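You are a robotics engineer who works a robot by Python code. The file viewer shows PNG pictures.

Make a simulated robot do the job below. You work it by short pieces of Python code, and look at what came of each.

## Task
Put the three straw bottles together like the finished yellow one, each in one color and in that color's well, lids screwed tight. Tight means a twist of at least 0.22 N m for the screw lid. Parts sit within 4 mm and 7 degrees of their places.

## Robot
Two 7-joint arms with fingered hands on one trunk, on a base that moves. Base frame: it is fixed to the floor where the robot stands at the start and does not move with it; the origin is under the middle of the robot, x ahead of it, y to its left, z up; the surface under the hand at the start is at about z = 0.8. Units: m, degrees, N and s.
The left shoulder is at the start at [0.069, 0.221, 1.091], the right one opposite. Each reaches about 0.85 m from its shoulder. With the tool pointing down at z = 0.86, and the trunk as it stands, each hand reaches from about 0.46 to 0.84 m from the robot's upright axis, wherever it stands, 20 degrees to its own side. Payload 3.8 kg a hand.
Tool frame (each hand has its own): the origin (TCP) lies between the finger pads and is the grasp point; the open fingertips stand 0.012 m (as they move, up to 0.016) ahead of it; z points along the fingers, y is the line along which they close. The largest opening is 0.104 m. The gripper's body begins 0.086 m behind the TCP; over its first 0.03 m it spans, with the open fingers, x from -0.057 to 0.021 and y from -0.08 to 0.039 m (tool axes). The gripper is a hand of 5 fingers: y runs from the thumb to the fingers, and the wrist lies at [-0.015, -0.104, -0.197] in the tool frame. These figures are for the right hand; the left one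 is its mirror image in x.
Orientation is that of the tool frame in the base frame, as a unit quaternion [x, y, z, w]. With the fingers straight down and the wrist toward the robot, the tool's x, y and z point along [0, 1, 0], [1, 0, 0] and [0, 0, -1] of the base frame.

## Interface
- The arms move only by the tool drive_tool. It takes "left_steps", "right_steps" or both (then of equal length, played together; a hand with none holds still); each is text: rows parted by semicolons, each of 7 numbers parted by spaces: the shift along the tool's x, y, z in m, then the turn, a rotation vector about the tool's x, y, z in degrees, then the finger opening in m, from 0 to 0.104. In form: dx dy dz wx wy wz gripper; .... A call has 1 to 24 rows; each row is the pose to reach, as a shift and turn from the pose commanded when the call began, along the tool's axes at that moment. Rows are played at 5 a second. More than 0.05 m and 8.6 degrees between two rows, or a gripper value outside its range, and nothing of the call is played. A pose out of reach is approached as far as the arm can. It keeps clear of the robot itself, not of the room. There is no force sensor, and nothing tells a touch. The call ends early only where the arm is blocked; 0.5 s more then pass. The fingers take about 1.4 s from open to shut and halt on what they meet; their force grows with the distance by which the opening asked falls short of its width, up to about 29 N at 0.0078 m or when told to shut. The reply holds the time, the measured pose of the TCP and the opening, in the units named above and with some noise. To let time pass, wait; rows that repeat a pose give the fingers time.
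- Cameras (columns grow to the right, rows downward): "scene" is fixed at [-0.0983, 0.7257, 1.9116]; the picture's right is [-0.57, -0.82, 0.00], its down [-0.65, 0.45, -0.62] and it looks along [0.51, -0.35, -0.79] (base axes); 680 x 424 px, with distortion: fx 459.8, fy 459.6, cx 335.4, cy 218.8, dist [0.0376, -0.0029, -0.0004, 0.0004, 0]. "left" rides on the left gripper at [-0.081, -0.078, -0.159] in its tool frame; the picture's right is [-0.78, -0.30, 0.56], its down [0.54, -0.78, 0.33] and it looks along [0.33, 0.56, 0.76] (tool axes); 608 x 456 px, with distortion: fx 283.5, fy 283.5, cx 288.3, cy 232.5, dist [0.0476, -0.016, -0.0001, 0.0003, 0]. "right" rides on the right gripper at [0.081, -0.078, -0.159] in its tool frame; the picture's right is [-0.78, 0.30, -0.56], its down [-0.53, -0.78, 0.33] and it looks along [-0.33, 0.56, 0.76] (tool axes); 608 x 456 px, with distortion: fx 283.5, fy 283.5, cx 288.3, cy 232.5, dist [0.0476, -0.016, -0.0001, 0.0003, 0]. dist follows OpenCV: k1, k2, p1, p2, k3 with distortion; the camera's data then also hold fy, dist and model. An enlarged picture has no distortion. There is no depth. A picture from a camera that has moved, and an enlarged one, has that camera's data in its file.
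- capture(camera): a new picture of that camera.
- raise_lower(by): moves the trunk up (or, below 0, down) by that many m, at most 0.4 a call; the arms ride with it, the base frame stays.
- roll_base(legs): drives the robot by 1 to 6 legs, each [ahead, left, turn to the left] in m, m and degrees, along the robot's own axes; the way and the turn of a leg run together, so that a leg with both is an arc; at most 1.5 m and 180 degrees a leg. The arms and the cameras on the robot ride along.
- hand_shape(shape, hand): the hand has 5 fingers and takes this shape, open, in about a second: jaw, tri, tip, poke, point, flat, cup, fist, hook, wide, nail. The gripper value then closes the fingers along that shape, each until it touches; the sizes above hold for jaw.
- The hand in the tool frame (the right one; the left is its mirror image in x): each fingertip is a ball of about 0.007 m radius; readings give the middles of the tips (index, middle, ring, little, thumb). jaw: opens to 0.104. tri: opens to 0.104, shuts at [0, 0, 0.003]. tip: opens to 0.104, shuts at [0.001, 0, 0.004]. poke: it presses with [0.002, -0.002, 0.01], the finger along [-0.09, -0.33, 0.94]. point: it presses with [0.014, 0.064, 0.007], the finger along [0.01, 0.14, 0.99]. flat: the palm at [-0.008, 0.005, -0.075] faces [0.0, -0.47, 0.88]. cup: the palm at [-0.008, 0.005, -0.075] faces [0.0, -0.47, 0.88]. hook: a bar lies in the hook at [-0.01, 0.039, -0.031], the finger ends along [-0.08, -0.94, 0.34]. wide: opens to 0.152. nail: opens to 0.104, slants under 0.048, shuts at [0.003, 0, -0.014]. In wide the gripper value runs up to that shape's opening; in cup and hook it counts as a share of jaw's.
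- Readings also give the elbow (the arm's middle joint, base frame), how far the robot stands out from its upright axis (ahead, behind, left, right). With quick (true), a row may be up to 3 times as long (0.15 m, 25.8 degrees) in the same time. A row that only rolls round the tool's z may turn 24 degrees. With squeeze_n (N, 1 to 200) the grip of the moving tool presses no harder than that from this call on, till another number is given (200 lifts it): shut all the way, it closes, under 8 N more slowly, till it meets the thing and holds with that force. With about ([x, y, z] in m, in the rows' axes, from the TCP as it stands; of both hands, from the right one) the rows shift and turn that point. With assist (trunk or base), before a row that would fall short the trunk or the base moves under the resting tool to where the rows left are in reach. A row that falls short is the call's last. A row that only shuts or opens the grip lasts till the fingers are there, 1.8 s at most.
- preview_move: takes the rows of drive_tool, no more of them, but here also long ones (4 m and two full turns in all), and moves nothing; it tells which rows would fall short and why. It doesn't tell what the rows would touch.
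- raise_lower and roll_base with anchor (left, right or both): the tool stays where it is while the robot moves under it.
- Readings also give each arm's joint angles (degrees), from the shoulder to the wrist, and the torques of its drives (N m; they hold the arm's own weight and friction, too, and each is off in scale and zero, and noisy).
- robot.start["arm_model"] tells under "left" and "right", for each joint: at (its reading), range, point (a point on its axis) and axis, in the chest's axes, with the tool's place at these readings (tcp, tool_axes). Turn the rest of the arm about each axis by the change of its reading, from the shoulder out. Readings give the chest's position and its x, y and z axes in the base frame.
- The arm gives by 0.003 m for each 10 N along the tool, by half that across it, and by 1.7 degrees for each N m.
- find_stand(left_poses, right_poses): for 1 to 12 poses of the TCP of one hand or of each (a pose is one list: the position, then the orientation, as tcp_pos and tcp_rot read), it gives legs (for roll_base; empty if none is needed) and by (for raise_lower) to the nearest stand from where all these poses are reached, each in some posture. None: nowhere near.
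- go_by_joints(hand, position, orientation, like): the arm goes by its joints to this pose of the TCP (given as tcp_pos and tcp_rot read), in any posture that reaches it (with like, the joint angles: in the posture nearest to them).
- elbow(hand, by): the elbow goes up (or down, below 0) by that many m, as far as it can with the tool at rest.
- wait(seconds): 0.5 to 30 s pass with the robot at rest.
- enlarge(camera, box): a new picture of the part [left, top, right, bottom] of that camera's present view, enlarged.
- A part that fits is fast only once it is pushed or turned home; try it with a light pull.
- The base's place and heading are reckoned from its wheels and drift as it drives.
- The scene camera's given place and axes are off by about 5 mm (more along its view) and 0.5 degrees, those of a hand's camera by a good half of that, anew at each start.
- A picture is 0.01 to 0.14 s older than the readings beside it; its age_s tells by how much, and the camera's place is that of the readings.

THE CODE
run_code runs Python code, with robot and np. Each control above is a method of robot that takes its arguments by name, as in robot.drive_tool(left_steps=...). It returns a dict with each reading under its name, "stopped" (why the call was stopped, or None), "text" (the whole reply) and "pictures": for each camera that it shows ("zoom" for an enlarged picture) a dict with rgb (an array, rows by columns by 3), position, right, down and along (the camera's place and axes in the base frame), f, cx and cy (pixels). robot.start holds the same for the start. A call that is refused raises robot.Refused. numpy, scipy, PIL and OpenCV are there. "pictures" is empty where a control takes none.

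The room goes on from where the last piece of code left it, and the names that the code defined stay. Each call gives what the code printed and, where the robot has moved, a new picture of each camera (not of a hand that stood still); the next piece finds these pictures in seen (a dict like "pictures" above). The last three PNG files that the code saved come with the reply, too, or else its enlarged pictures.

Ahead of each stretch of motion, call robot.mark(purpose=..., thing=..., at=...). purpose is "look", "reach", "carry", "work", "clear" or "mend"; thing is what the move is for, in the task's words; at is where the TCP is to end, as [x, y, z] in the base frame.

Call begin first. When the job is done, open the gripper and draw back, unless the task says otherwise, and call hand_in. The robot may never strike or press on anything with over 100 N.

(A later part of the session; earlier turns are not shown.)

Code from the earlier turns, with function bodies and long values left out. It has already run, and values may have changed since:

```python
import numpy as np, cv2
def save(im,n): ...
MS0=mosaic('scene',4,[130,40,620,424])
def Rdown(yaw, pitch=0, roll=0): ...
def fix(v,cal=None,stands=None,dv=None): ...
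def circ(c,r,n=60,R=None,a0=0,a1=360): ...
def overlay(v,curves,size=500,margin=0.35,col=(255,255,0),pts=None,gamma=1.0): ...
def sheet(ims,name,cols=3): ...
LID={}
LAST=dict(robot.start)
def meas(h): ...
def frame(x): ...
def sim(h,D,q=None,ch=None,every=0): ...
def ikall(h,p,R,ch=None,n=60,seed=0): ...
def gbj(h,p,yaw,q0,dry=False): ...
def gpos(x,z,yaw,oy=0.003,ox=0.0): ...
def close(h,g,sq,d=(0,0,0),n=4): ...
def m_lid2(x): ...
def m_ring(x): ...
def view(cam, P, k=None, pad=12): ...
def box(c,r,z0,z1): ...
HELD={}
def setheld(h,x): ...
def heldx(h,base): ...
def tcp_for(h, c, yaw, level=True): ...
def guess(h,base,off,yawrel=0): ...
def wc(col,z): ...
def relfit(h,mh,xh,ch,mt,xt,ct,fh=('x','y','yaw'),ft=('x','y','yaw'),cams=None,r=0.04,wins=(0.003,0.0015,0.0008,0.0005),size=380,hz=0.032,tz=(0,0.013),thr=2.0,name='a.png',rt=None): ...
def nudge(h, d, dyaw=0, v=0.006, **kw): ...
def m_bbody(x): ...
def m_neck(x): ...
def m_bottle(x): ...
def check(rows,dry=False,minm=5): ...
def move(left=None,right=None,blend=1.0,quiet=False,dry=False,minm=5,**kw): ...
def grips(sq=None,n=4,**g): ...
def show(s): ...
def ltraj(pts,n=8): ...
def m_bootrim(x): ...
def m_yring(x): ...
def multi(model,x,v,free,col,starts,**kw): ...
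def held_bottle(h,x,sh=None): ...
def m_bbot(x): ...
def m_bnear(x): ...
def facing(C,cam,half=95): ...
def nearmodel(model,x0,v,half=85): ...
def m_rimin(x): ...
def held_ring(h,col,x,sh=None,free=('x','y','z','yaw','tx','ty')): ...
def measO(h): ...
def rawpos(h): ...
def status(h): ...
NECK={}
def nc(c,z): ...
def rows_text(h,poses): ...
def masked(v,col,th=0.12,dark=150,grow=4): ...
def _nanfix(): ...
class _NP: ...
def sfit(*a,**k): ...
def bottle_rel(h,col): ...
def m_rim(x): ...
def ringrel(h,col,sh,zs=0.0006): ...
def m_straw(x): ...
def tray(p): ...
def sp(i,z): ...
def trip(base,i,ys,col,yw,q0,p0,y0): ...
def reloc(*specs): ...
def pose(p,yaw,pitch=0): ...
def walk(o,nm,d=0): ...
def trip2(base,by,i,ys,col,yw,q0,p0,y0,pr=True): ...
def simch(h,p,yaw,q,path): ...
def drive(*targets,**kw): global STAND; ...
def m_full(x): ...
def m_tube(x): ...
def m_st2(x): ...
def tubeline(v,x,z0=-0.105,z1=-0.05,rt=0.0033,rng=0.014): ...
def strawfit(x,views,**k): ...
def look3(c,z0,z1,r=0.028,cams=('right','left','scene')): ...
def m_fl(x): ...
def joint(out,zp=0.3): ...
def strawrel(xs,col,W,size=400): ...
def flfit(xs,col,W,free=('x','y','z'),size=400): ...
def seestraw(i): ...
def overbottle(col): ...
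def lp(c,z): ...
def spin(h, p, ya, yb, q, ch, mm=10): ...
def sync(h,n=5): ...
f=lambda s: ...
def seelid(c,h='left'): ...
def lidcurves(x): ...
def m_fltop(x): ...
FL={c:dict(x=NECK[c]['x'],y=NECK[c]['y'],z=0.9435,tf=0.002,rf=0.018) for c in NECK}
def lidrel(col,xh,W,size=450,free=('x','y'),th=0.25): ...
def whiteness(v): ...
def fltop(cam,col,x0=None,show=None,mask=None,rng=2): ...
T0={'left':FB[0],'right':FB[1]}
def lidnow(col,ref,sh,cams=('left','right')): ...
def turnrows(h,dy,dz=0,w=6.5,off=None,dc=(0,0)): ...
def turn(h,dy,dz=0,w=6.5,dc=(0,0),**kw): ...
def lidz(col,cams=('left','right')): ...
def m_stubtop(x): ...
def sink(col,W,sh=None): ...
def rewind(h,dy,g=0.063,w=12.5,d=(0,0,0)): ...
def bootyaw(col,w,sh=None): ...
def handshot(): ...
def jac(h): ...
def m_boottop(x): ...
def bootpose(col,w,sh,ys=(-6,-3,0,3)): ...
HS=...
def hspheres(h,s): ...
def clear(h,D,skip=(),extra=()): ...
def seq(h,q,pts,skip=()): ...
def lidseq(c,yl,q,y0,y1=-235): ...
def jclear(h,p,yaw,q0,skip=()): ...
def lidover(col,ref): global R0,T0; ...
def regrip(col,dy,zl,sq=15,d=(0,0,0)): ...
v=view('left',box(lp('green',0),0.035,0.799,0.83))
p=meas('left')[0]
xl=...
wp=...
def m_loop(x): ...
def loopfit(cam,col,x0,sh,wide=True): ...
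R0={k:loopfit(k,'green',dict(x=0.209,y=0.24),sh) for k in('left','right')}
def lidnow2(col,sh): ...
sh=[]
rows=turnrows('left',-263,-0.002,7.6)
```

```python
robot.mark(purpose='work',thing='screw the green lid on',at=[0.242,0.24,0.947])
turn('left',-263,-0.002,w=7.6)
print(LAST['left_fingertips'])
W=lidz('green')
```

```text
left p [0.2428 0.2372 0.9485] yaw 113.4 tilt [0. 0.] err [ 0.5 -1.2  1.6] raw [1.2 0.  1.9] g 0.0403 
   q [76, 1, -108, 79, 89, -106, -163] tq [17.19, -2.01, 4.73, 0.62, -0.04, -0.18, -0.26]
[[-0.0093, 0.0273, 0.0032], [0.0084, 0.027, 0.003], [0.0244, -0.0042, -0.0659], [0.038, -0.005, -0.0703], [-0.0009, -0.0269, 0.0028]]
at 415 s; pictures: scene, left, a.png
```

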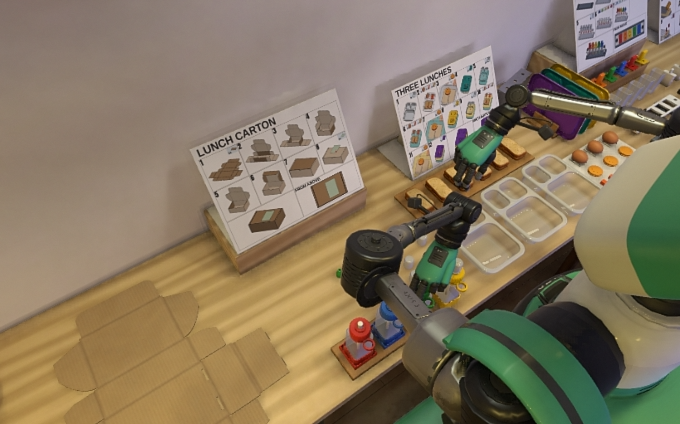

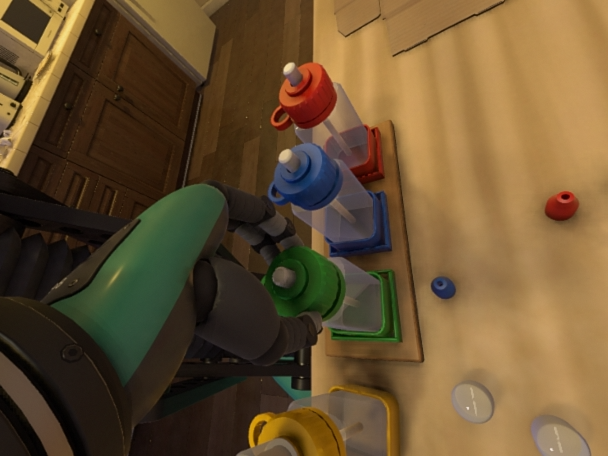

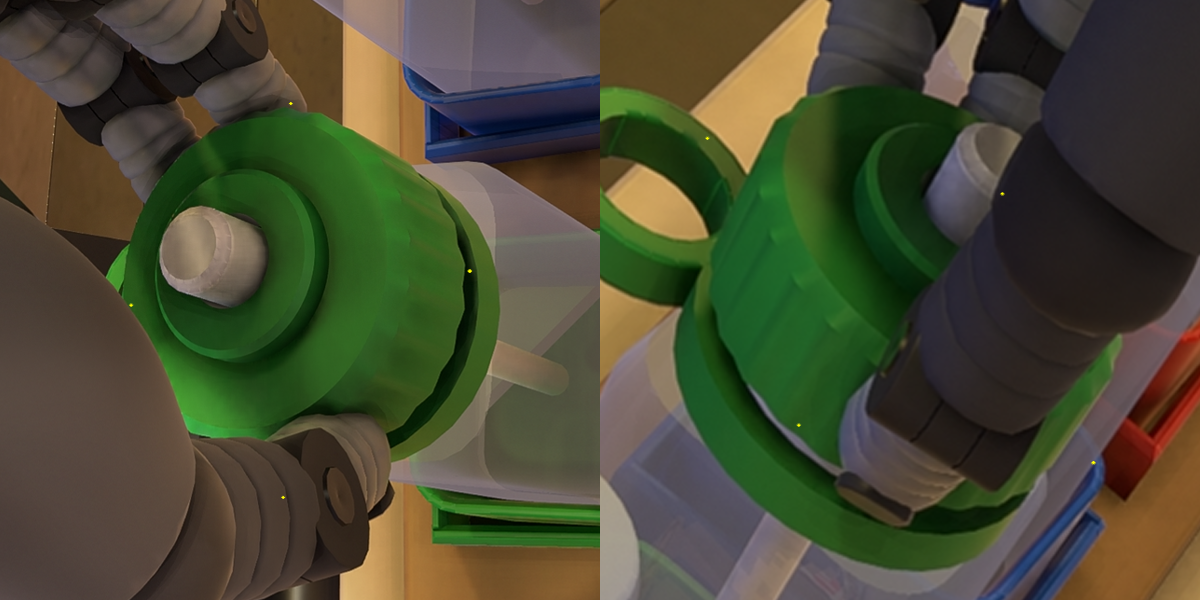

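```python
regrip('green',263,0.9315,d=(0.0002,0.0002,0.0015))
turn('left',-263,-0.0022,w=7.6)
print(LAST['left_fingertips'])
W=lidz('green')
```

```text
m9 j7 e0.000 j4 74 st 22 ez 1.12 q[34, 22, -79, 117, 0, -104, 93]
left p [0.2432 0.2395 0.9488] yaw 16.4 tilt [-0.  0.] err [0.7 1.  0.4] raw [1.5 0.8 0.4] g 0.0605 
   q [34, 22, -79, 116, 0, -104, 93] tq [11.26, -2.36, 5.01, 5.04, -0.5, -0.08, -0.06]
x 0.2449±0.0, y 0.2412±0.0 | inl 22/123
lid-TCP [1.7 1.6]
left p [0.2425 0.2391 0.9478] yaw 16.1 tilt [-0.1  0.1] err [-0.9 -0.3 -0.6] raw [ 0.1  0.2 -0.1] g 0.041 
   q [33, 22, -79, 116, 0, -104, 93] tq [12.08, -2.24, 4.81, 5.54, -0.66, -0.08, -0.09]
   tips [[-0.0082, 0.0282, 0.0032], [0.0082, 0.0275, 0.0029], [-0.0005, -0.0283, 0.0014]]
left p [0.2442 0.2401 0.9462] yaw 113.3 tilt [-0.1  0.1] err [ 0.4  0.8 -0. ] raw [ 1.4  0.4 -0.6] g 0.0398 
   q [77, 0, -110, 79, 91, -103, -163] tq [18.3, -2.13, 6.65, 1.27, 0.27, -0.62, -0.1]
[[-0.0079, 0.0268, 0.0046], [0.0096, 0.028, 0.0038], [0.0252, -0.0041, -0.0661], [0.0364, -0.0056, -0.0703], [0.0001, -0.0277, 0.0026]]
at 432 s; pictures: scene, c.png, a.png
```

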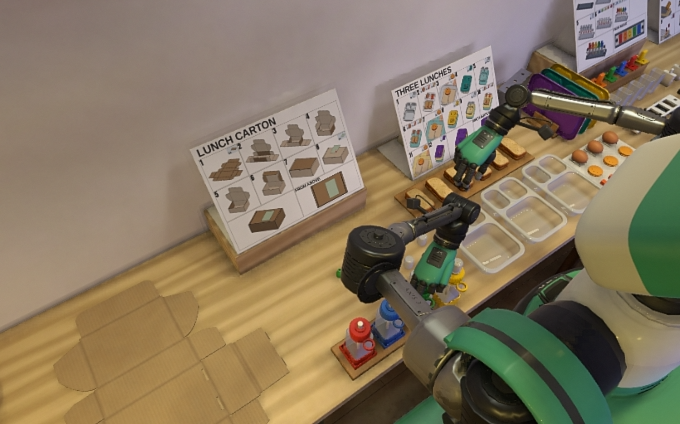

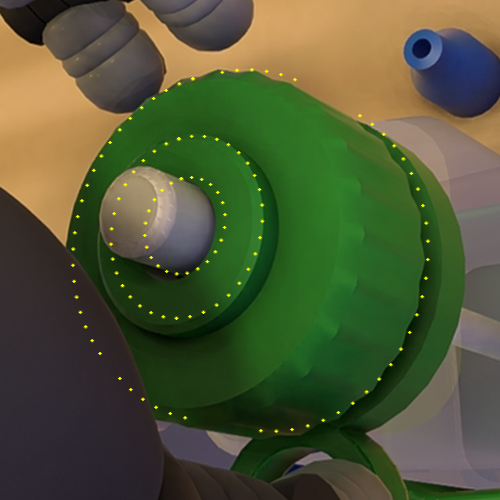

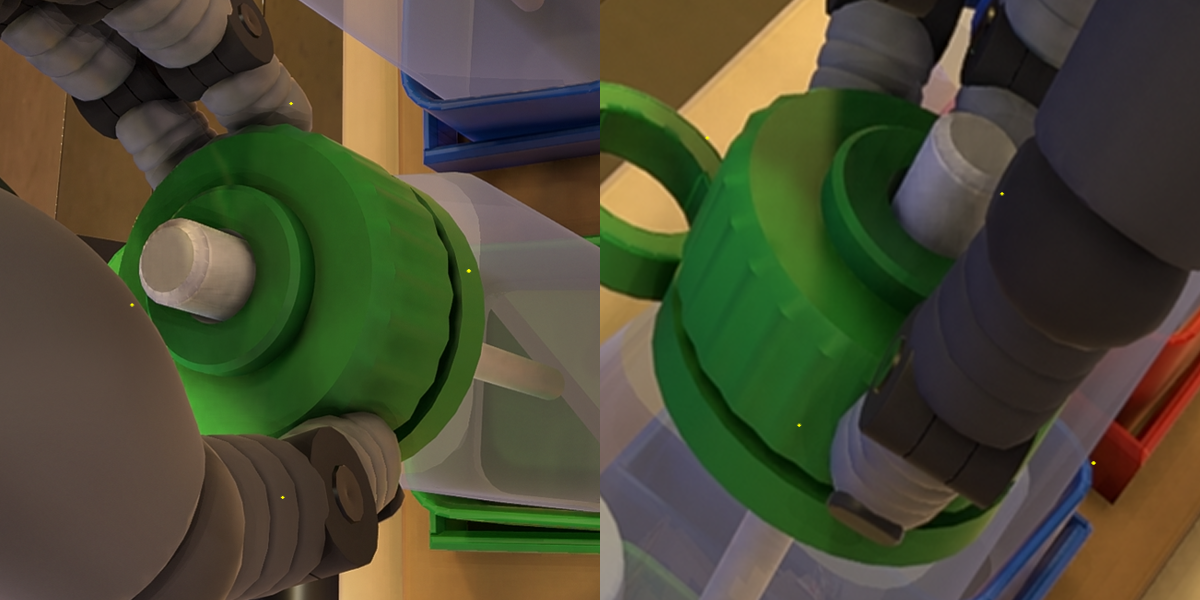

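```python
regrip('green',252,0.929,d=(-0.0003,0,0.0002))
p0=handshot()
turn('left',-218,-0.0014,w=7.6)
print(LAST['left_fingertips'])
p1=handshot();save(np.hstack([p0,p1]),'b.png')
W=lidz('green')
```

```text
m9 j7 e0.000 j4 73 st 24 ez 1.14 q[39, 27, -84, 119, 4, -96, 89]
left p [0.2444 0.2372 0.9454] yaw 5.2 tilt [-0.4 -0.1] err [ 0.9 -2.  -1. ] raw [ 1.7 -0.5 -0.9] g 0.0612 
   q [38, 27, -83, 119, 3, -96, 88] tq [11.8, -2.07, 5.36, 4.62, -0.5, 0.01, -0.16]
x 0.2448±0.0, y 0.2393±0.0 | inl 26/123
lid-TCP [0.4 2.1]
left p [0.2452 0.2393 0.9445] yaw 5.2 tilt [-0.2 -0. ] err [ 1.5 -0.9 -1.9] raw [ 0.1 -1.2 -1.3] g 0.04 
   q [38, 27, -83, 119, 3, -96, 88] tq [12.41, -1.61, 4.89, 5.37, -0.59, 0.01, -0.1]
   tips [[-0.0094, 0.0272, 0.0039], [0.009, 0.0266, 0.0043], [-0.0009, -0.0276, 0.0029]]
left p [0.2439 0.2401 0.9456] yaw 148.1 tilt [-0.4  0. ] err [-0.4 -0.   0.6] raw [ 1.4 -0.7 -0. ] g 0.0391 
   q [74, 5, -104, 73, 102, -100, -141] tq [20.44, -2.53, 6.73, 1.57, 0.26, -0.89, -0.42]
[[-0.0078, 0.0269, 0.004], [0.0098, 0.026, 0.0041], [0.0255, -0.0048, -0.0671], [0.0368, -0.005, -0.0712], [-0.0048, -0.0281, 0.0024]]
at 449 s; pictures: scene, left, c.png, b.png, a.png
```

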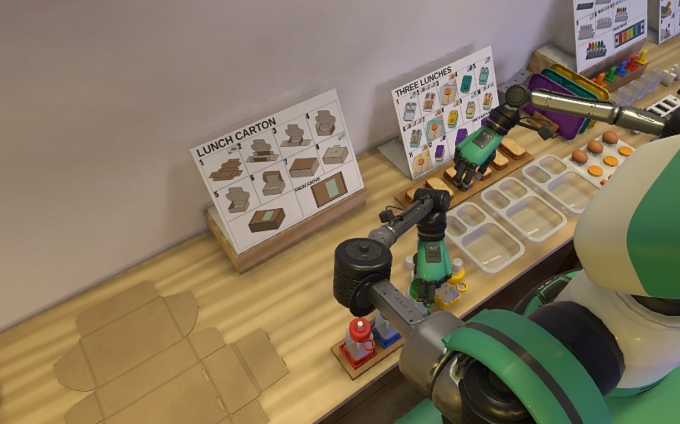

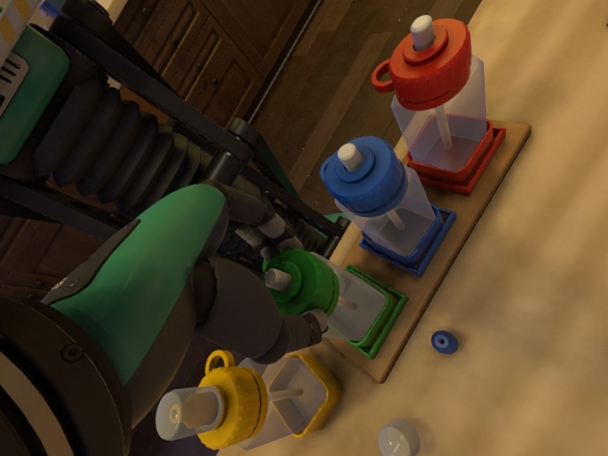

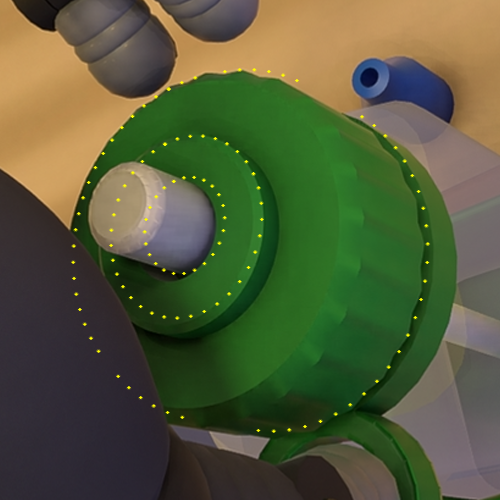

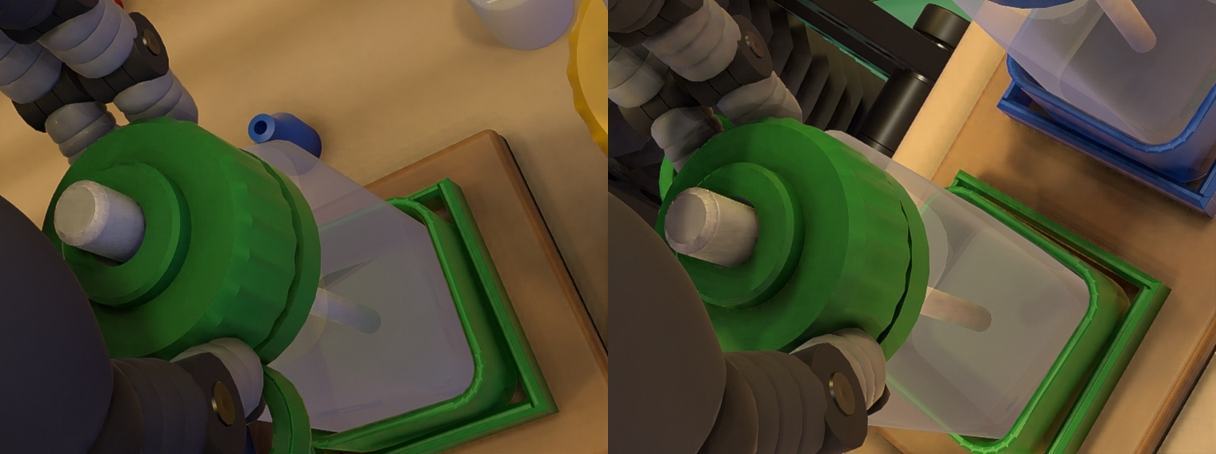

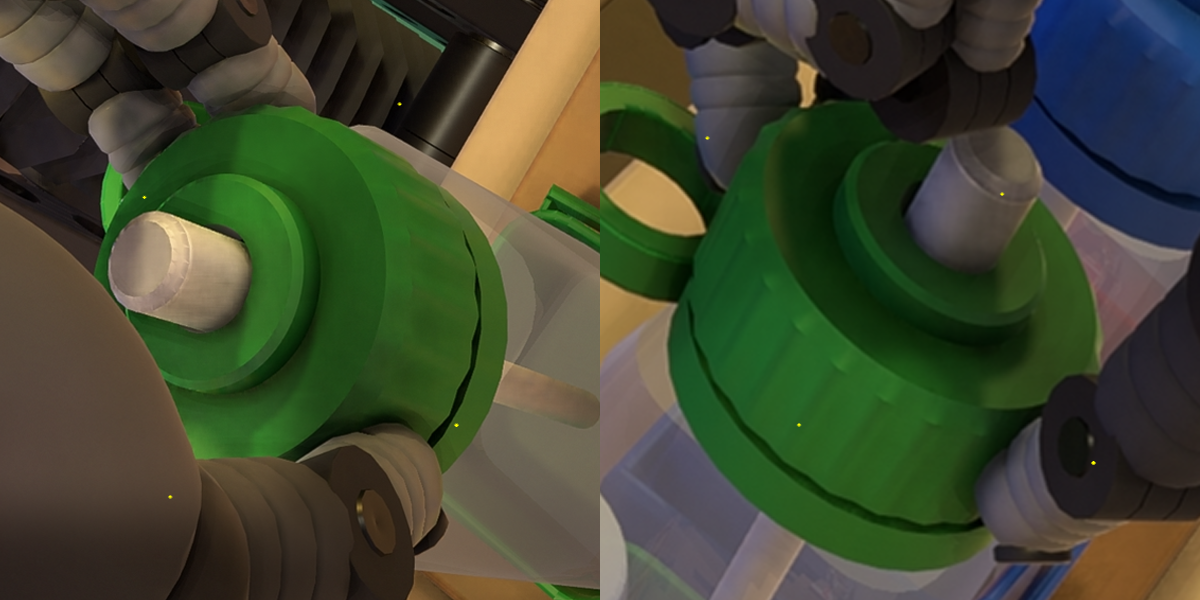

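```python
turn('left',-9,0,w=3.5,squeeze_n=19)
print(LAST['left_fingertips'])
```

```text
left p [0.2454 0.2401 0.945 ] yaw 139.4 tilt [-0.5  0.1] err [ 1.2 -0.  -0. ] raw [ 0.6 -0.2 -0.4] g 0.0377 
   q [74, 3, -106, 73, 99, -102, -147] tq [20.5, -3.43, 6.34, 1.59, 0.19, -0.77, -0.7]
[[-0.009, 0.0255, 0.0037], [0.0087, 0.0276, 0.0041], [0.0255, -0.0048, -0.0671], [0.0368, -0.005, -0.0712], [-0.0026, -0.0285, 0.003]]
at 450 s; pictures: scene, left
```

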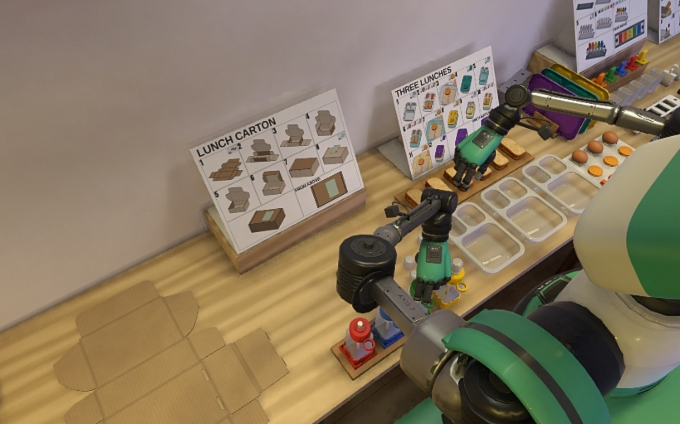

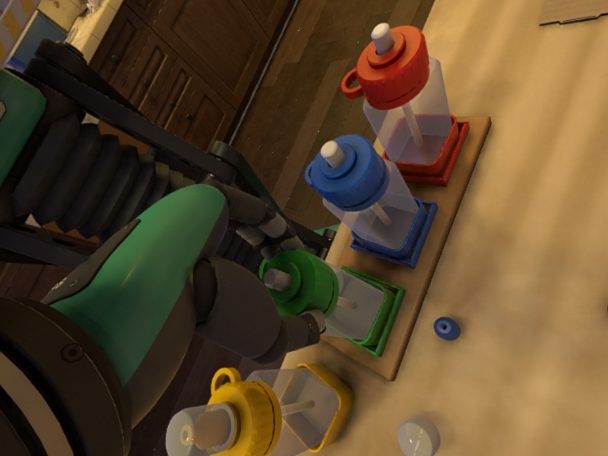

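```python
SP={'red':dict(x=0.4135,y=0.3167),'green':dict(x=0.456,y=0.329),'blue':dict(x=0.315,y=0.2635)}
CP={1:dict(x=0.33,y=0.165),2:dict(x=0.371,y=0.147),3:dict(x=0.4085,y=0.064)}
sh=[];VS={}
for k,o in list(SP.items())+list(CP.items()):
    w=view('right',box([o['x'],o['y']],0.016,0.799,0.835),6);VS[k]=w
    sh.append(overlay(w,[np.array([[o['x'],o['y'],0.7993],[o['x'],o['y'],0.83]])],400,1.0))
wy=view('right',box([0.2355,0.1375],0.02,0.935,0.98),6);wyl=view('left',box([0.2355,0.1375],0.02,0.935,0.98),4)
for w in(wy,wyl): sh.append(overlay(w,[np.array([[0.2355,0.1375,0.9418],[0.2355,0.1375,0.977]])],400,0.9))
sheet(sh,'a.png',4)
```

```text
at 450 s; pictures: a.png
```

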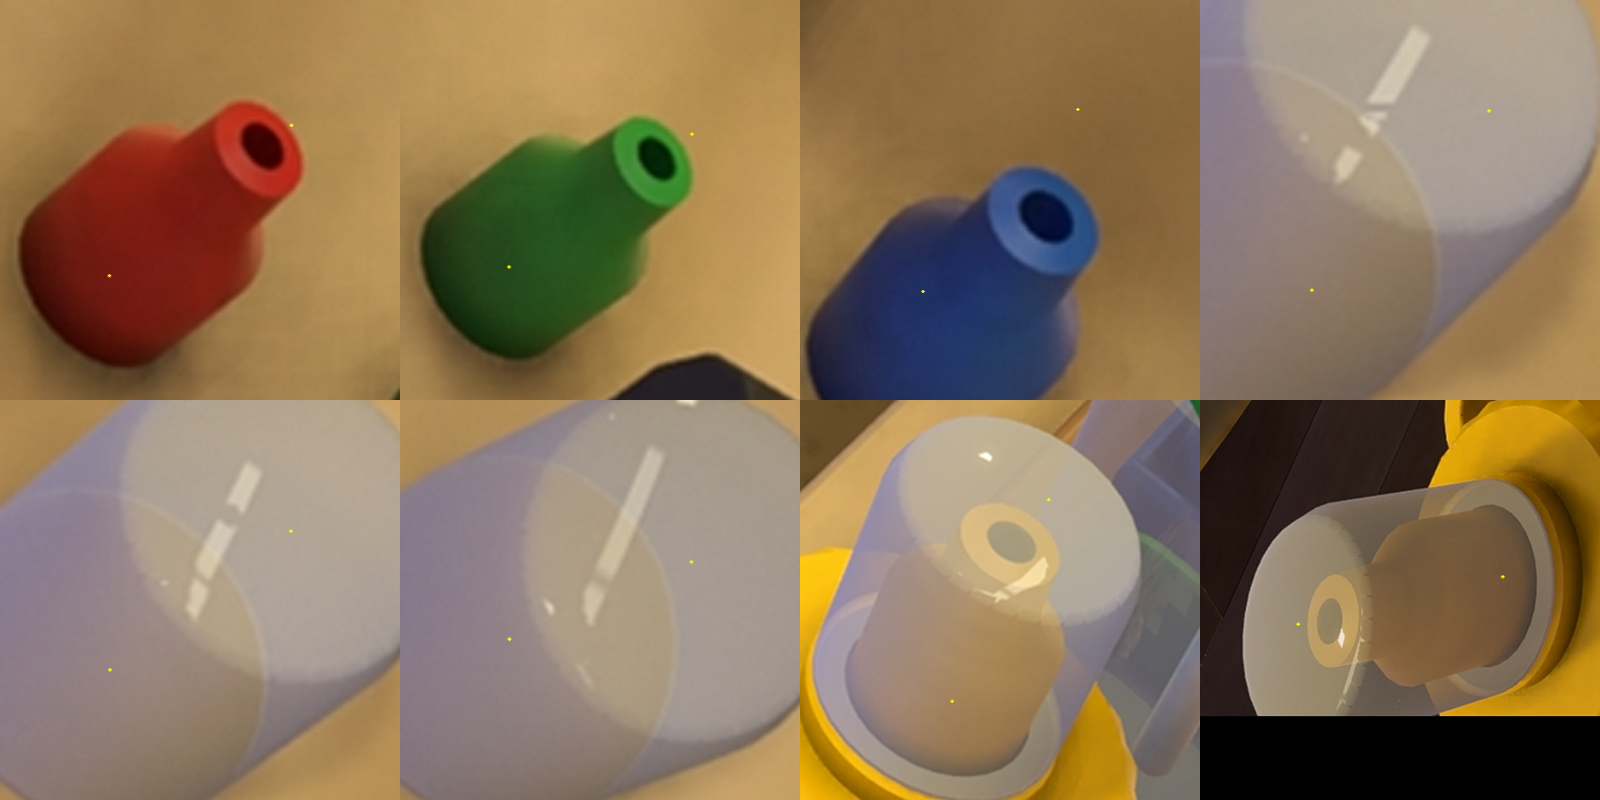

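```python
SP0=dict(z=0.7993,r=0.0085,h=0.016,H=0.028,rt=0.0047,rh=0.002,h2=0.021,r2=0.0055)
def m_sbody(x):
    c,R=frame(x);return [([circ(c+R@[0,0,z],r,48,R) for z,r in((0.0003,x['r']),(x['h'],x['r']),(x['H'],x['rt']))],1)]
def m_stop(x):
    c,R=frame(x);return [([circ(c+R@[0,0,x['H']],x['rt'],24,R)],0),([circ(c+R@[0,0,x['H']],x['rh'],16,R)],0)]
def m_spout(x): return m_sbody(x)+m_stop(x)
CP0=dict(z=0.7993,r=0.012,h=0.031,r2=0.0112,H=0.034,r3=0.009)
def m_cap(x):
    c,R=frame(x);return [([circ(c+R@[0,0,z],r,60,R) for z,r in((0.0003,x['r']),(x['h'],x['r2']),(x['H'],x['r3']))],1)]
sh=[]
for c in SP:
    x=dict(SP0,**SP[c]);x=multi(m_sbody,x,VS[c],['x','y'],c,[dict(x=i*0.003,y=j*0.003) for i in(-1,0,1) for j in(-2,-1,0,1)],win=(0.003,0.0015,0.0008))
    x=sfit(m_sbody,x,[VS[c],MS0],['x','y','r','h','H','rt'],c,(0.002,0.001,0.0006));x=sfit(m_spout,x,[VS[c]],['x','y','r','h','H','rt','rh'],c,(0.0006,0.0004),show=sh,size=400);SP[c]=x
for k in CP:
    x=dict(CP0,**CP[k]);w=VS[k]=view('right',box([x['x'],x['y']],0.022,0.799,0.84),6)
    x=multi(m_cap,x,w,['x','y'],'clear',[dict(x=i*0.003,y=j*0.003) for i in(-1,0,1) for j in(-1,0,1)],win=(0.003,0.0015,0.0008))
    x=sfit(m_cap,x,[w,MS0],['x','y','r','r2','h','H'],'clear',(0.002,0.001,0.0006));x=sfit(m_cap,x,[w],['x','y','r','r2','H'],'clear',(0.0006,0.0004),show=sh,size=400);CP[k]=x
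sheet(sh,'a.png')
```

```text
x 0.4131±0.1, y 0.3158±0.1, r 0.0095±0.1, h 0.0121±0.5, H 0.0267±0.2, rt 0.0048±0.2 | inl 90/98
x 0.4128±0.1, y 0.3153±0.1, r 0.0093±0.1, h 0.0142±0.7, H 0.0271±0.2, rt 0.0049±0.0, rh 0.0024±0.1 | inl 78/91
x 0.4547±0.1, y 0.3262±0.1, r 0.0093±0.1, h 0.0138±0.7, H 0.0249±0.4, rt 0.0053±0.3 | inl 39/98
x 0.4547±0.1, y 0.3261±0.1, r 0.0093±0.1, h 0.0140±0.7, H 0.0245±0.2, rt 0.0054±0.1, rh 0.0019±0.1 | inl 57/91
x 0.3180±0.0, y 0.2554±0.1, r 0.0097±0.1, h 0.0109±0.6, H 0.0262±0.3, rt 0.0050±0.2 | inl 77/98
x 0.3179±0.0, y 0.2548±0.1, r 0.0093±0.1, h 0.0141±0.7, H 0.0270±0.2, rt 0.0049±0.0, rh 0.0023±0.1 | inl 81/91
x 0.3251±0.0, y 0.1659±0.1, r 0.0136±0.0, r2 0.0125±0.1, h 0.0297±0.2, H 0.0340±100.0 | inl 96/122
x 0.3249±0.0, y 0.1655±0.1, r 0.0133±0.1, r2 0.0129±0.1, H 0.0340±100.0 | inl 54/61
x 0.3702±0.0, y 0.1477±0.1, r 0.0136±0.1, r2 0.0119±0.1, h 0.0306±0.2, H 0.0340±100.0 | inl 92/122
x 0.3699±0.0, y 0.1472±0.1, r 0.0132±0.1, r2 0.0123±0.1, H 0.0340±100.0 | inl 55/61
x 0.4087±0.1, y 0.0642±0.1, r 0.0136±0.1, r2 0.0127±0.1, h 0.0288±0.3, H 0.0345±0.2 | inl 89/122
x 0.4083±0.1, y 0.0638±0.1, r 0.0132±0.1, r2 0.0130±0.1, H 0.0345±100.0 | inl 56/61
at 450 s; pictures: a.png
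```

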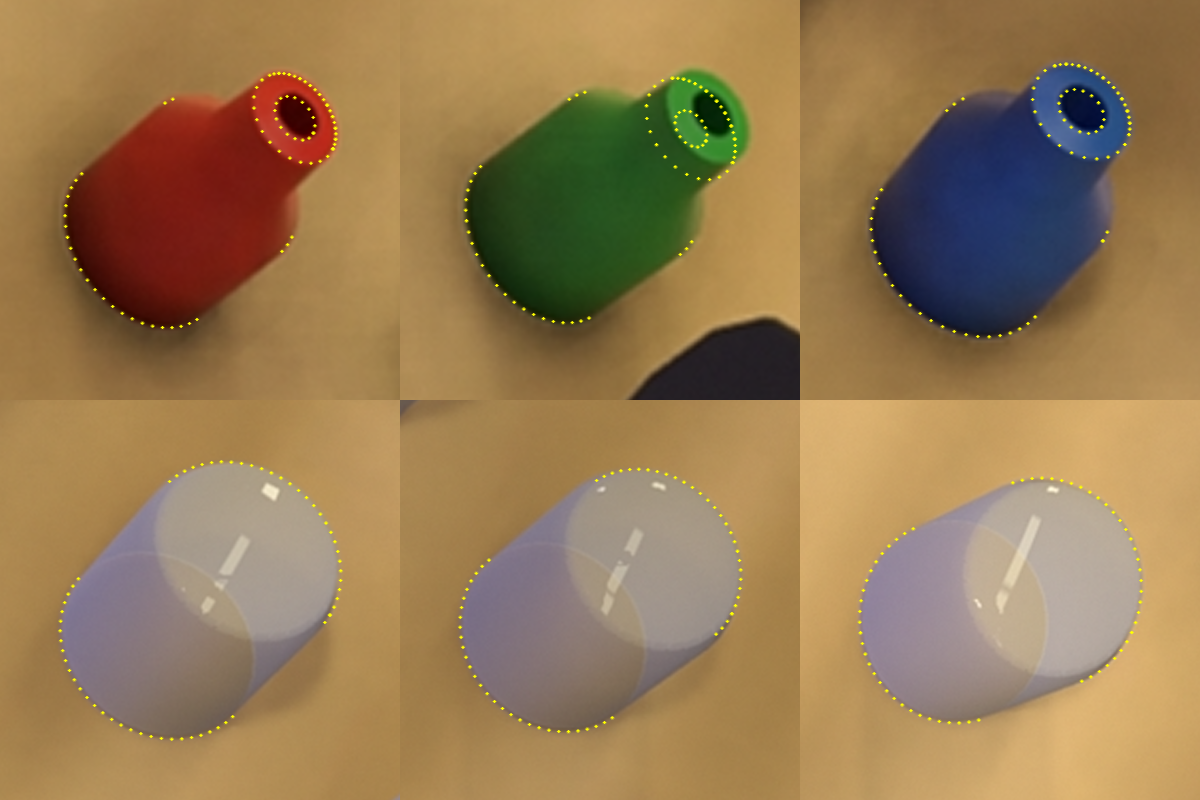

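```python
SP0.update(r=0.0093,h=0.0155,H=0.027,rt=0.0049,rh=0.0023)
for c in SP: SP[c]=dict(SP0,x=SP[c]['x'],y=SP[c]['y'])
CP0.update(r=0.0133,r2=0.0128,h=0.030,H=0.0325,r3=0.0105)
for k in CP: CP[k]=dict(CP0,x=CP[k]['x'],y=CP[k]['y'])
def xy(o,z): return np.array([o['x'],o['y'],z])
HS[0]=((0.085,-0.084,-0.168),0.026);HS[6]=((0,0.028,-0.06),0.02)
def seq(h,q,pts,skip=(),g=0.036):
    D=ltraj(pts);D[:,6]=g;s=sim(h,D,q);print(f(s));clear(h,D,skip);return s['q']
S=[s for s in ikall('left',xy(SP['green'],0.87),Rdown(-76),None,n=100) if s[0][2]<-10 and s[0][0]>0];S=sorted(S,key=lambda s:-s[0][2]);last=0
for q,m,el in S:
    if q[2]<last-15 and q[2]>-100:
        last=q[2];print('---',q.round())
        q=seq('left',q,[(xy(SP['green'],0.87),-76),(xy(SP['green'],0.815),-76),(xy(SP['green'],0.88),-76),([0.36,0.28,1.0],-50),(nc('green',1.0),-20),(nc('green',0.967),-20),(nc('green',1.01),-20)],('green top','green lid'))
        q=seq('left',q,[(nc('green',1.01),-20),([0.36,0.29,1.0],-55),(xy(SP['red'],0.87),-76),(xy(SP['red'],0.815),-76),(xy(SP['red'],0.88),-76),([0.35,0.39,1.0],-70),(nc('red',1.0),-60),(nc('red',0.967),-60),(nc('red',1.02),-60)],('red top','red lid'))
```

```text
--- [ 36.   6. -19.  51.  51. -71. -73.]
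m13 j4 e0.000 j4 31 st 19 ez 1.05 q[-7, 3, -37, 131, -13, -87, 14]
   clearance [('green body', (0.033, 12, 10)), ('yellow', (0.05, 12, 10)), ('blue top', (0.05, 9, 8))]
m12 j4 e0.000 j4 54 st 12 ez 1.05 q[-11, 31, 2, 132, 56, -85, -34]
   clearance [('green top', (0.027, 0, 8)), ('blue lid', (0.031, 20, 10)), ('red body', (0.033, 20, 10))]
--- [ 40.  14. -36.  51.  66. -64. -68.]
m13 j4 e0.000 j4 31 st 19 ez 1.07 q[8, 20, -48, 131, -1, -90, 34]
   clearance [('green body', (0.033, 12, 10)), ('yellow', (0.05, 12, 10)), ('blue top', (0.05, 9, 8))]
m12 j4 e0.000 j4 54 st 13 ez 1.08 q[-4, 67, -15, 132, 70, -56, -18]
   clearance [('green top', (0.027, 0, 8)), ('blue lid', (0.031, 20, 10)), ('red body', (0.033, 20, 10))]
--- [ 45.  19. -51.  51.  80. -58. -66.]
m13 j4 e0.000 j4 31 st 20 ez 1.11 q[25, 30, -61, 131, 9, -88, 51]
   clearance [('green body', (0.033, 12, 10)), ('yellow', (0.05, 12, 10)), ('blue top', (0.05, 9, 8))]
m12 j4 e0.000 j4 54 st 15 ez 1.13 q[26, 81, -49, 132, 75, -42, -13]
   clearance [('green top', (0.027, 0, 8)), ('blue lid', (0.031, 20, 10)), ('red body', (0.033, 20, 10))]
--- [ 51.  22. -66.  51.  93. -52. -66.]
m13 j4 e0.000 j4 31 st 21 ez 1.16 q[43, 36, -77, 131, 17, -85, 65]
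   clearance [('green body', (0.033, 12, 10)), ('yellow', (0.05, 12, 10)), ('blue top', (0.05, 9, 8))]
m12 j4 e0.000 j4 54 st 17 ez 1.17 q[52, 83, -77, 132, 76, -38, -11]
   clearance [('green top', (0.027, 0, 8)), ('blue lid', (0.031, 20, 10)), ('red body', (0.033, 20, 10))]
--- [ 58.  24. -82.  51. 107. -46. -67.]
m13 j4 e0.000 j4 31 st 24 ez 1.18 q[64, 37, -95, 131, 24, -80, 80]
   clearance [('green body', (0.033, 12, 10)), ('yellow', (0.05, 12, 10)), ('blue top', (0.05, 9, 8))]
m12 j4 e0.000 j4 54 st 20 ez 1.19 q[80, 82, -106, 132, 77, -35, -10]
   clearance [('green top', (0.027, 0, 8)), ('blue lid', (0.031, 20, 10)), ('red body', (0.033, 20, 10))]
--- [ 66.  24. -99.  51. 124. -41. -71.]
m11 j3 e0.000 j4 31 st 39 ez 1.19 q[89, 31, -117, 131, 31, -71, 98]
   clearance [('green body', (0.033, 12, 10)), ('yellow', (0.05, 12, 10)), ('blue top', (0.05, 9, 8))]
m0 j3 e0.531 j4 54 st 35 ez 1.26 q[170, 54, -147, 144, 50, 0, 44]
   clearance [('green top', (0.027, 0, 8)), ('blue lid', (0.031, 20, 10)), ('red body', (0.033, 20, 10))]
at 450 s; pictures: none, as the robot has not moved
```

```python
robot.mark(purpose='clear',thing='green lid',at=[0.27,0.25,1.008])
grips(left=0.063,n=3)
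robot.mark(purpose='reach',thing='green spout',at=[0.455,0.326,0.816])
wp=[dict(d=[0,0,0.05],v=0.02),dict(p=[0.27,0.25,1.008],yaw=-205,g=0.06),dict(p=[0.40,0.31,0.99],yaw=-135,g=0.034)]
rows=move(left=wp,dry=True);clear('left',rows['left'],('green lid',))
move(left=wp)
jclear('left',xy(SP['green'],0.87),-74,[45,19,-51,51,80,-58,-66])
```

```text
left p [0.2448 0.24   0.9463] yaw 138.4 tilt [-0.4  0.1] err [ 0.5 -0.1  1.3] raw [0.5 0.6 0.3] g 0.0637 
   q [74, 3, -106, 73, 99, -102, -147] tq [19.18, -1.57, 6.1, 0.53, 0.17, -0.71, -0.07]
left {'q': [74.0, 19.2, -89.6, 51.9, 117.4, -85.4, -106.2], 'margin': 10, 'j': 6, 'err': 0.0, 'elbow': [0.21, 0.53, 1.27], 'ezmin': 1.26, 'j4': 52, 'step': 4, 'n': 16}
ok True
   clearance [('green top', (0.015, 0, 11)), ('green body', (0.017, 0, 11)), ('blue lid', (0.026, 0, 10))]
left p [0.4006 0.3109 0.9914] yaw -134.8 tilt [-0.2 -0.4] err [0.6 0.9 1.4] raw [1.3 0.1 1.1] g 0.0356 
   q [74, 19, -91, 51, 119, -85, -107] tq [23.75, 0.18, 5.81, 0.82, 0.43, -0.15, -0.06]
[ 44.  19. -51.  52.  79. -57. -64.]
   clearance [('red top', (0.095, 15, 0)), ('red lid', (0.097, 15, 0)), ('blue top', (0.1, 15, 0))]
[[   0.4      0.309    0.991 -134.853   -0.328   -0.291]
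 [   0.41     0.299    0.966 -124.215    0.897    0.129]
 [   0.421    0.295    0.942 -112.63     1.331    0.563]
 [   0.432    0.297    0.919 -100.277    1.149    0.743]
 [   0.444    0.307    0.895  -87.34     0.614    0.541]
 [   0.455    0.326    0.87   -74.      -0.      -0.   ]]
at 456 s; pictures: scene, left
```

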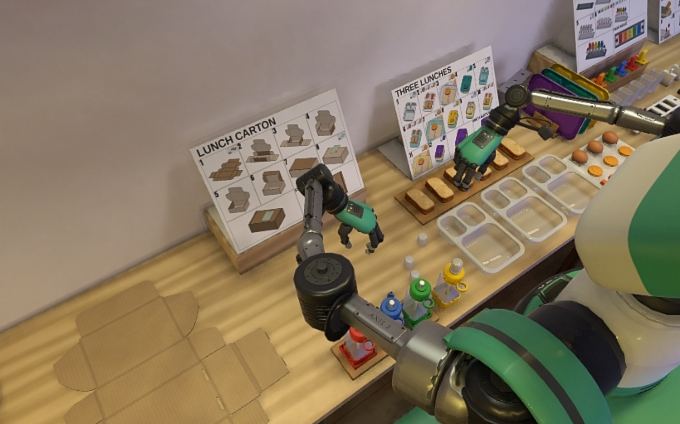

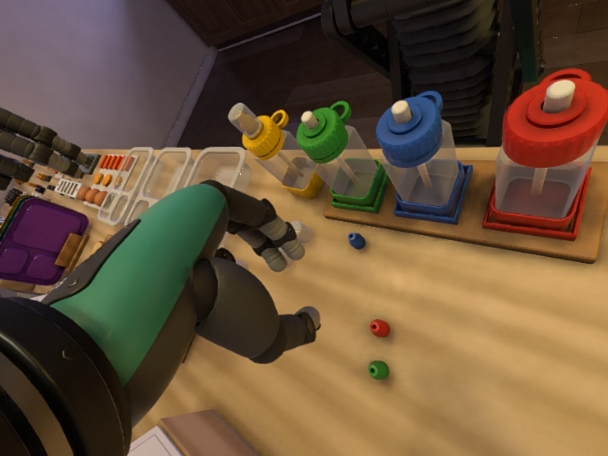

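```python
LT={};STB={};sh=[]
def m_stub(x):
    c,R=frame(x);return [([circ(c,x['r1'],30,R)],0),([circ(c+R@[0,0,z],r,40,R) for z,r in((0,x['r1']),(-0.0014,x['rs']))],1)]
def m_boss(x):
    c,R=frame(x);return [([circ(c+R@[0,0,x['H']],0.0116,48,R)],0),([circ(c+R@[0,0,0.0212],0.0218,60,R)],0)]
VL={}
for c in('green','blue','red'):
    W=VL[c]=[view(k,box([NECK[c]['x'],NECK[c]['y']],0.028,0.925,0.97),6 if k=='right' else 4) for k in('left','right')]
    x0=dict(LID[c],x=NECK[c]['x'],y=NECK[c]['y'],z=0.9277)
    print(c)
    for w in W:
        b0=dict(x=x0['x'],y=x0['y'],z=0.9673,r1=0.0046,rs=0.006)
        b=multi(m_stub,b0,w,['x','y'],None,[dict(x=i*0.0015,y=j*0.0015) for i in(-2,-1,0,1,2) for j in(-2,-1,0,1,2)],win=(0.001,0.0005));b=sfit(m_stub,b,[w],['x','y'],None,(0.0004,),show=sh,size=300);STB[c,w['cam']]=b
sheet(sh,'a.png',6)
sheet([overlay(w,[circ(nc(c,0.95),0.03,2)],500,0.2) for c in VL for w in VL[c]],'b.png',2)
```

```text
green
x 0.2421±0.0, y 0.2394±0.0 | inl 40/72
x 0.2438±0.0, y 0.2408±0.0 | inl 42/72
blue
x 0.2431±0.0, y 0.3311±0.0 | inl 33/72
x 0.2442±0.0, y 0.3322±0.0 | inl 45/72
red
x 0.2417±0.0, y 0.4224±0.0 | inl 20/72
x 0.2437±0.0, y 0.4237±0.1 | inl 55/72
at 456 s; pictures: a.png, b.png
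```

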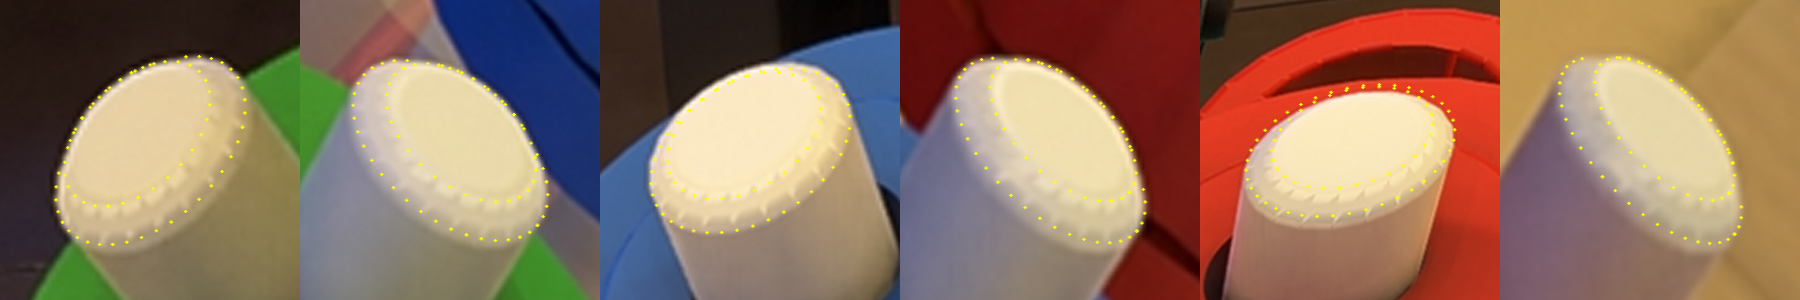

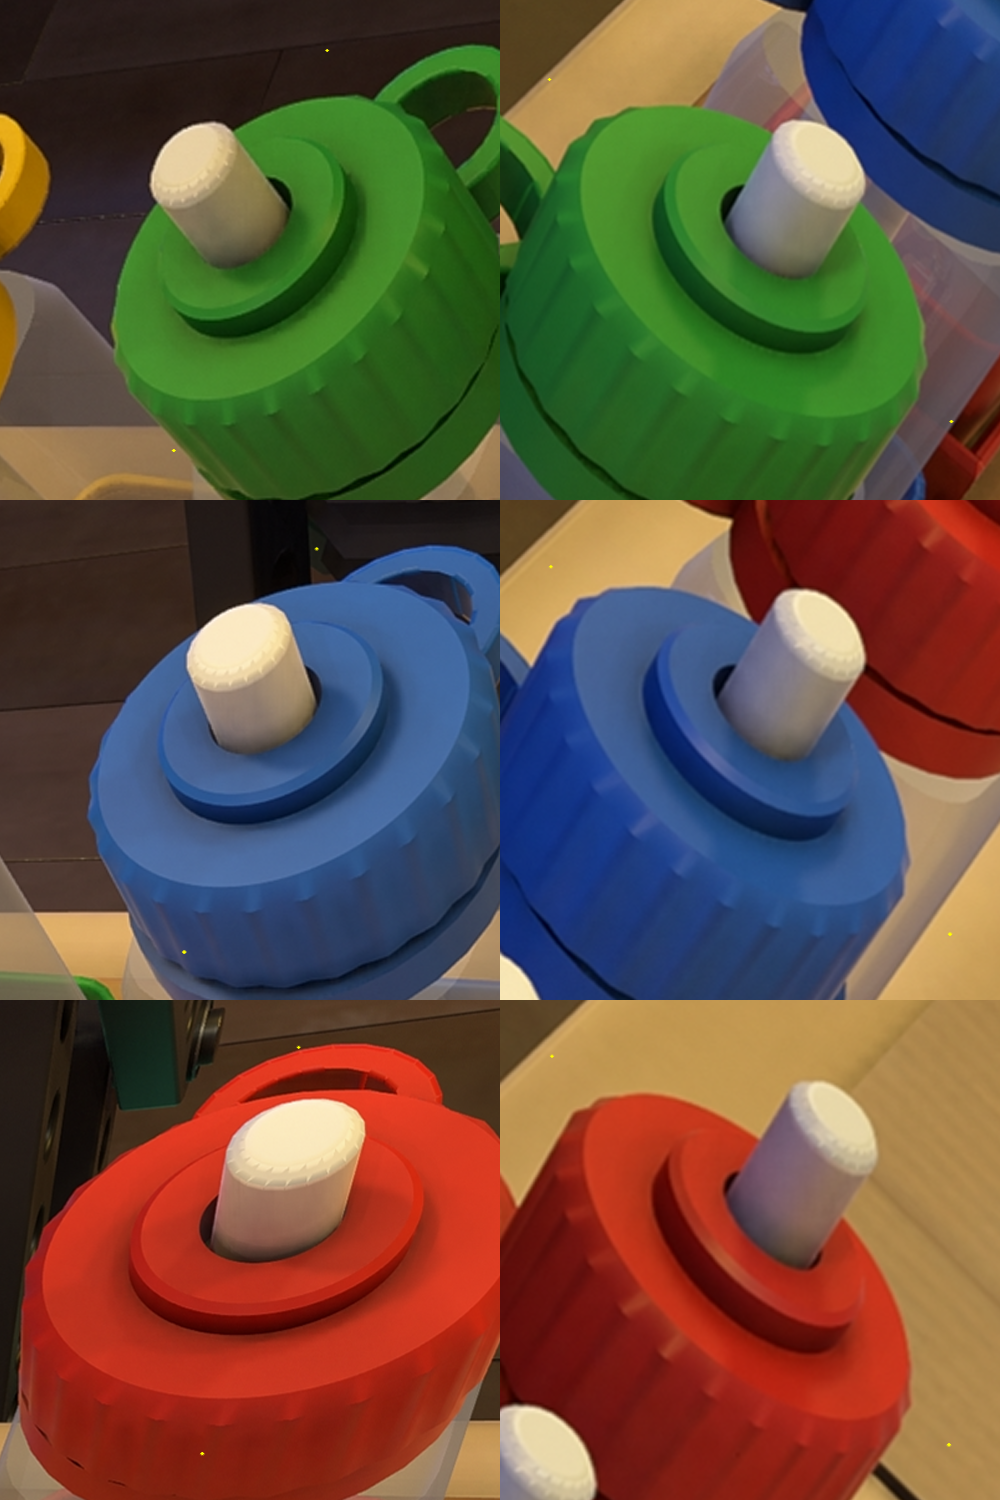

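```python
STUB={'green':dict(x=0.2435,y=0.2397),'blue':dict(x=0.2442,y=0.331),'red':dict(x=0.2435,y=0.4222)}
for c in STUB: STUB[c].update(z=0.968,r1=0.0046,rs=0.006);NECK[c].update(x=STUB[c]['x'],y=STUB[c]['y'])
def seespout(h,c,x0=None,free=('x','y')):
    x0=x0 or SP[c];v=view(h,box([x0['x'],x0['y']],0.016,x0['z'],x0['z']+0.03),6);sh=[];m=masked(v,'yellow',th=9,dark=45,grow=2)
    x=sfit(m_spout,x0,[m],['x','y'],c,(0.003,0.0015,0.0008))
    x=sfit(m_spout,x,[m],list(free),c,(0.0008,0.0004),show=sh,size=450);sheet(sh,'a.png')
    print('part-TCP',((np.array([x['x'],x['y']])-meas(h)[0][:2])*1e3).round(1));return x
gbj('left',xy(SP['green'],0.865),-74,[45,19,-51,51,80,-58,-66])
x=SP['green']=seespout('left','green')
move(left=[dict(p=gpos(x,0.8162,-74,oy=-0.0005),v=0.016)])
x=seespout('left','green');d=np.array([x['x'],x['y']])-meas('left')[0][:2];assert np.linalg.norm(d)<0.004
close('left',0.0,12,d=(d[0]*0.8,d[1]*0.8,0),n=3)
xs=seespout('left','green',dict(x,tx=0,ty=0),('x','y','tx','ty'));setheld('left',xs)
```

```text
[ 44.  19. -51.  51.  79. -56. -65.]
  tcp [0.4  0.31 0.99] z [-0.01 -0.   -1.  ] elbow [0.21 0.53 1.27]
  tcp [0.41 0.3  0.97] z [ 0.01  0.01 -1.  ] elbow [0.2  0.53 1.25]
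  tcp [0.42 0.29 0.94] z [ 0.02  0.02 -1.  ] elbow [0.19 0.53 1.22]
  tcp [0.43 0.3  0.92] z [ 0.02  0.01 -1.  ] elbow [0.18 0.53 1.2 ]
  tcp [0.45 0.31 0.89] z [ 0.01  0.01 -1.  ] elbow [0.16 0.53 1.18]
  tcp [0.45 0.33 0.87] z [ 0. -0. -1.] elbow [0.14 0.54 1.16]
left p [0.4548 0.3263 0.8658] yaw -73.9 tilt [-0.1 -0.1] err [ 0.  0. -0.] raw [ 0.7 -0.4  0.3] g 0.0356 
   q [44, 19, -51, 52, 78, -57, -64] tq [21.0, 0.8, 4.08, 4.86, 0.25, 0.33, -0.09]
None
x 0.4551±0.0, y 0.3273±0.0 | inl 75/91
x 0.4551±0.0, y 0.3273±0.0 | inl 60/91
part-TCP [0.3 1. ]
left p [0.4557 0.3272 0.8156] yaw -74.1 tilt [ 0.1 -0. ] err [ 0.8 -0.6 -0.6] raw [-0.1  0.4 -1.4] g 0.0356 
   q [45, 11, -49, 34, 81, -53, -77] tq [21.97, -0.16, 2.98, 5.05, 0.37, 0.31, -0.07]
x 0.4550±0.0, y 0.3275±0.0 | inl 70/91
x 0.4550±0.0, y 0.3274±0.0 | inl 63/91
part-TCP [-0.7  0.3]
left p [0.4546 0.327  0.8156] yaw -74.1 tilt [ 0.1 -0. ] err [ 0.3 -1.  -0.6] raw [ 1.3 -2.4  0.4] g 0.0149 
   q [45, 12, -49, 35, 81, -53, -77] tq [21.0, -0.38, 2.94, 4.2, 0.41, 0.19, -0.13]
   tips [[-0.0084, 0.0111, 0.0033], [0.0093, 0.0112, 0.0037], [-0.0006, -0.0161, 0.0018]]
x 0.4547±0.0, y 0.3285±0.0 | inl 44/91
x 0.4539±0.0, y 0.3282±0.1, tx -0.6±0.2, ty 1.8±0.1 | inl 56/91
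part-TCP [-0.7  1.2]
in hand [-0.3 -1.3 16.4] axis [ 1.8 -0.2] yaw rel 74.1
at 461 s; pictures: scene, left, a.png
```

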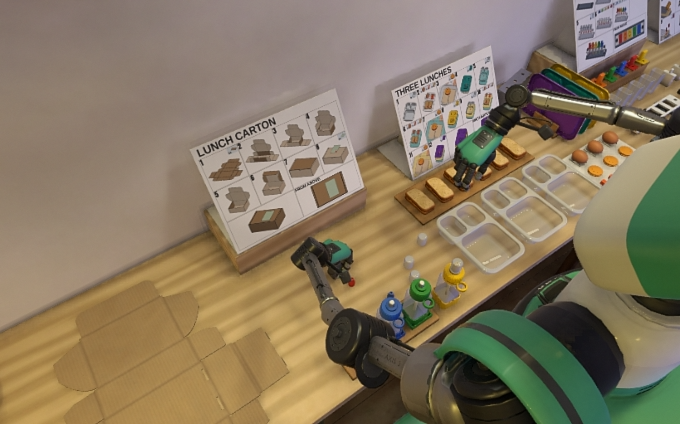

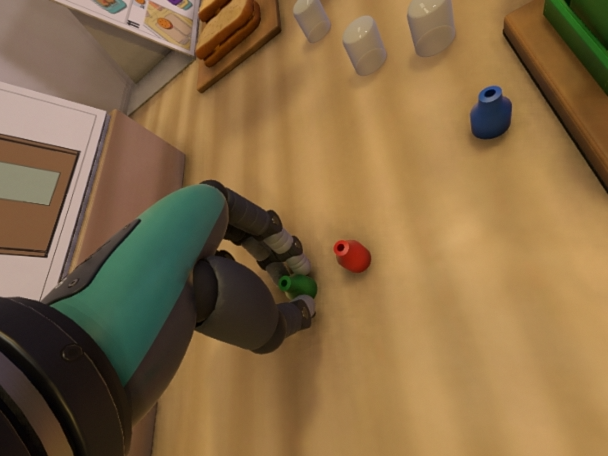

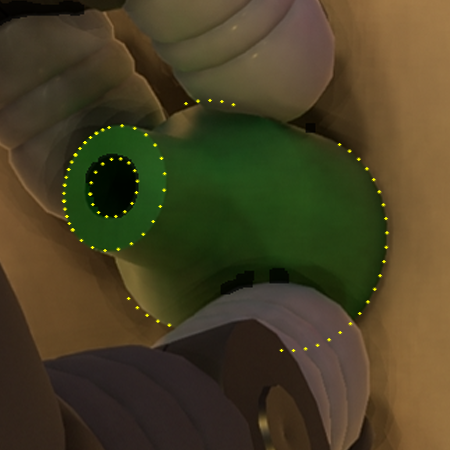

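```python
robot.mark(purpose='carry',thing='green spout to the green bottle',at=[0.2435,0.24,0.97])
HELD['left']=(HELD['left'][0],np.diag([1.,-1,-1]))
t=tcp_for('left',xy(STUB['green'],0.978),-20,level=False)
wp=[dict(d=[-0.003,0,0.05],v=0.02),dict(p=[0.38,0.29,0.98],yaw=-50),dict(p=t['p']+[0.04,0.012,0.008],yaw=-20),dict(t,v=0.02)]
move(left=wp,blend=1.3)
def spoutover(h,c,cams=('left','right'),size=450):
    xh=heldx(h,xs);sh=[];out=[];A=[]
    for k in cams:
        w=view(k,box([xh['x'],xh['y']],0.018,0.95,xh['z']+0.03),6);m=masked(w,'yellow',th=9,dark=45,grow=2)
        a=multi(m_spout,xh,m,['x','y'],c,[dict(x=i*0.002,y=j*0.002) for i in(-1,0,1) for j in(-1,0,1)],win=(0.0015,0.0008))
        a=sfit(m_spout,a,[m],['x','y','tx','ty'],c,(0.001,0.0006,0.0004));A.append(a)
        sh.append(overlay(w,[circ(frame(a)[0],0.0093,30,frame(a)[1]),m_stop(a)[0][0][0],circ(xy(STUB[c],0.968),0.006,20),circ(xy(STUB[c],0.9528),0.0066,20)],size,0.3))
    sheet(sh,'a.png');return A
A=spoutover('left','green',size=650)
```

```text
left p [0.2432 0.2381 0.9948] yaw -20.3 tilt [-0.  -0.1] err [-1.6 -1.5  0.5] raw [-1.5 -0.3 -0.3] g 0.0094 
   q [18, 28, -58, 129, 5, -86, 46] tq [10.21, -0.45, 3.68, 5.88, -0.46, 0.63, -0.12]
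x 0.2414±0.1, y 0.2380±0.1, tx -2.0±0.3, ty 0.1±0.2 | inl 52/91
x 0.2430±0.1, y 0.2354±0.1, tx -1.0±0.3, ty 0.5±0.2 | inl 60/91
at 465 s; pictures: scene, left, a.png
```

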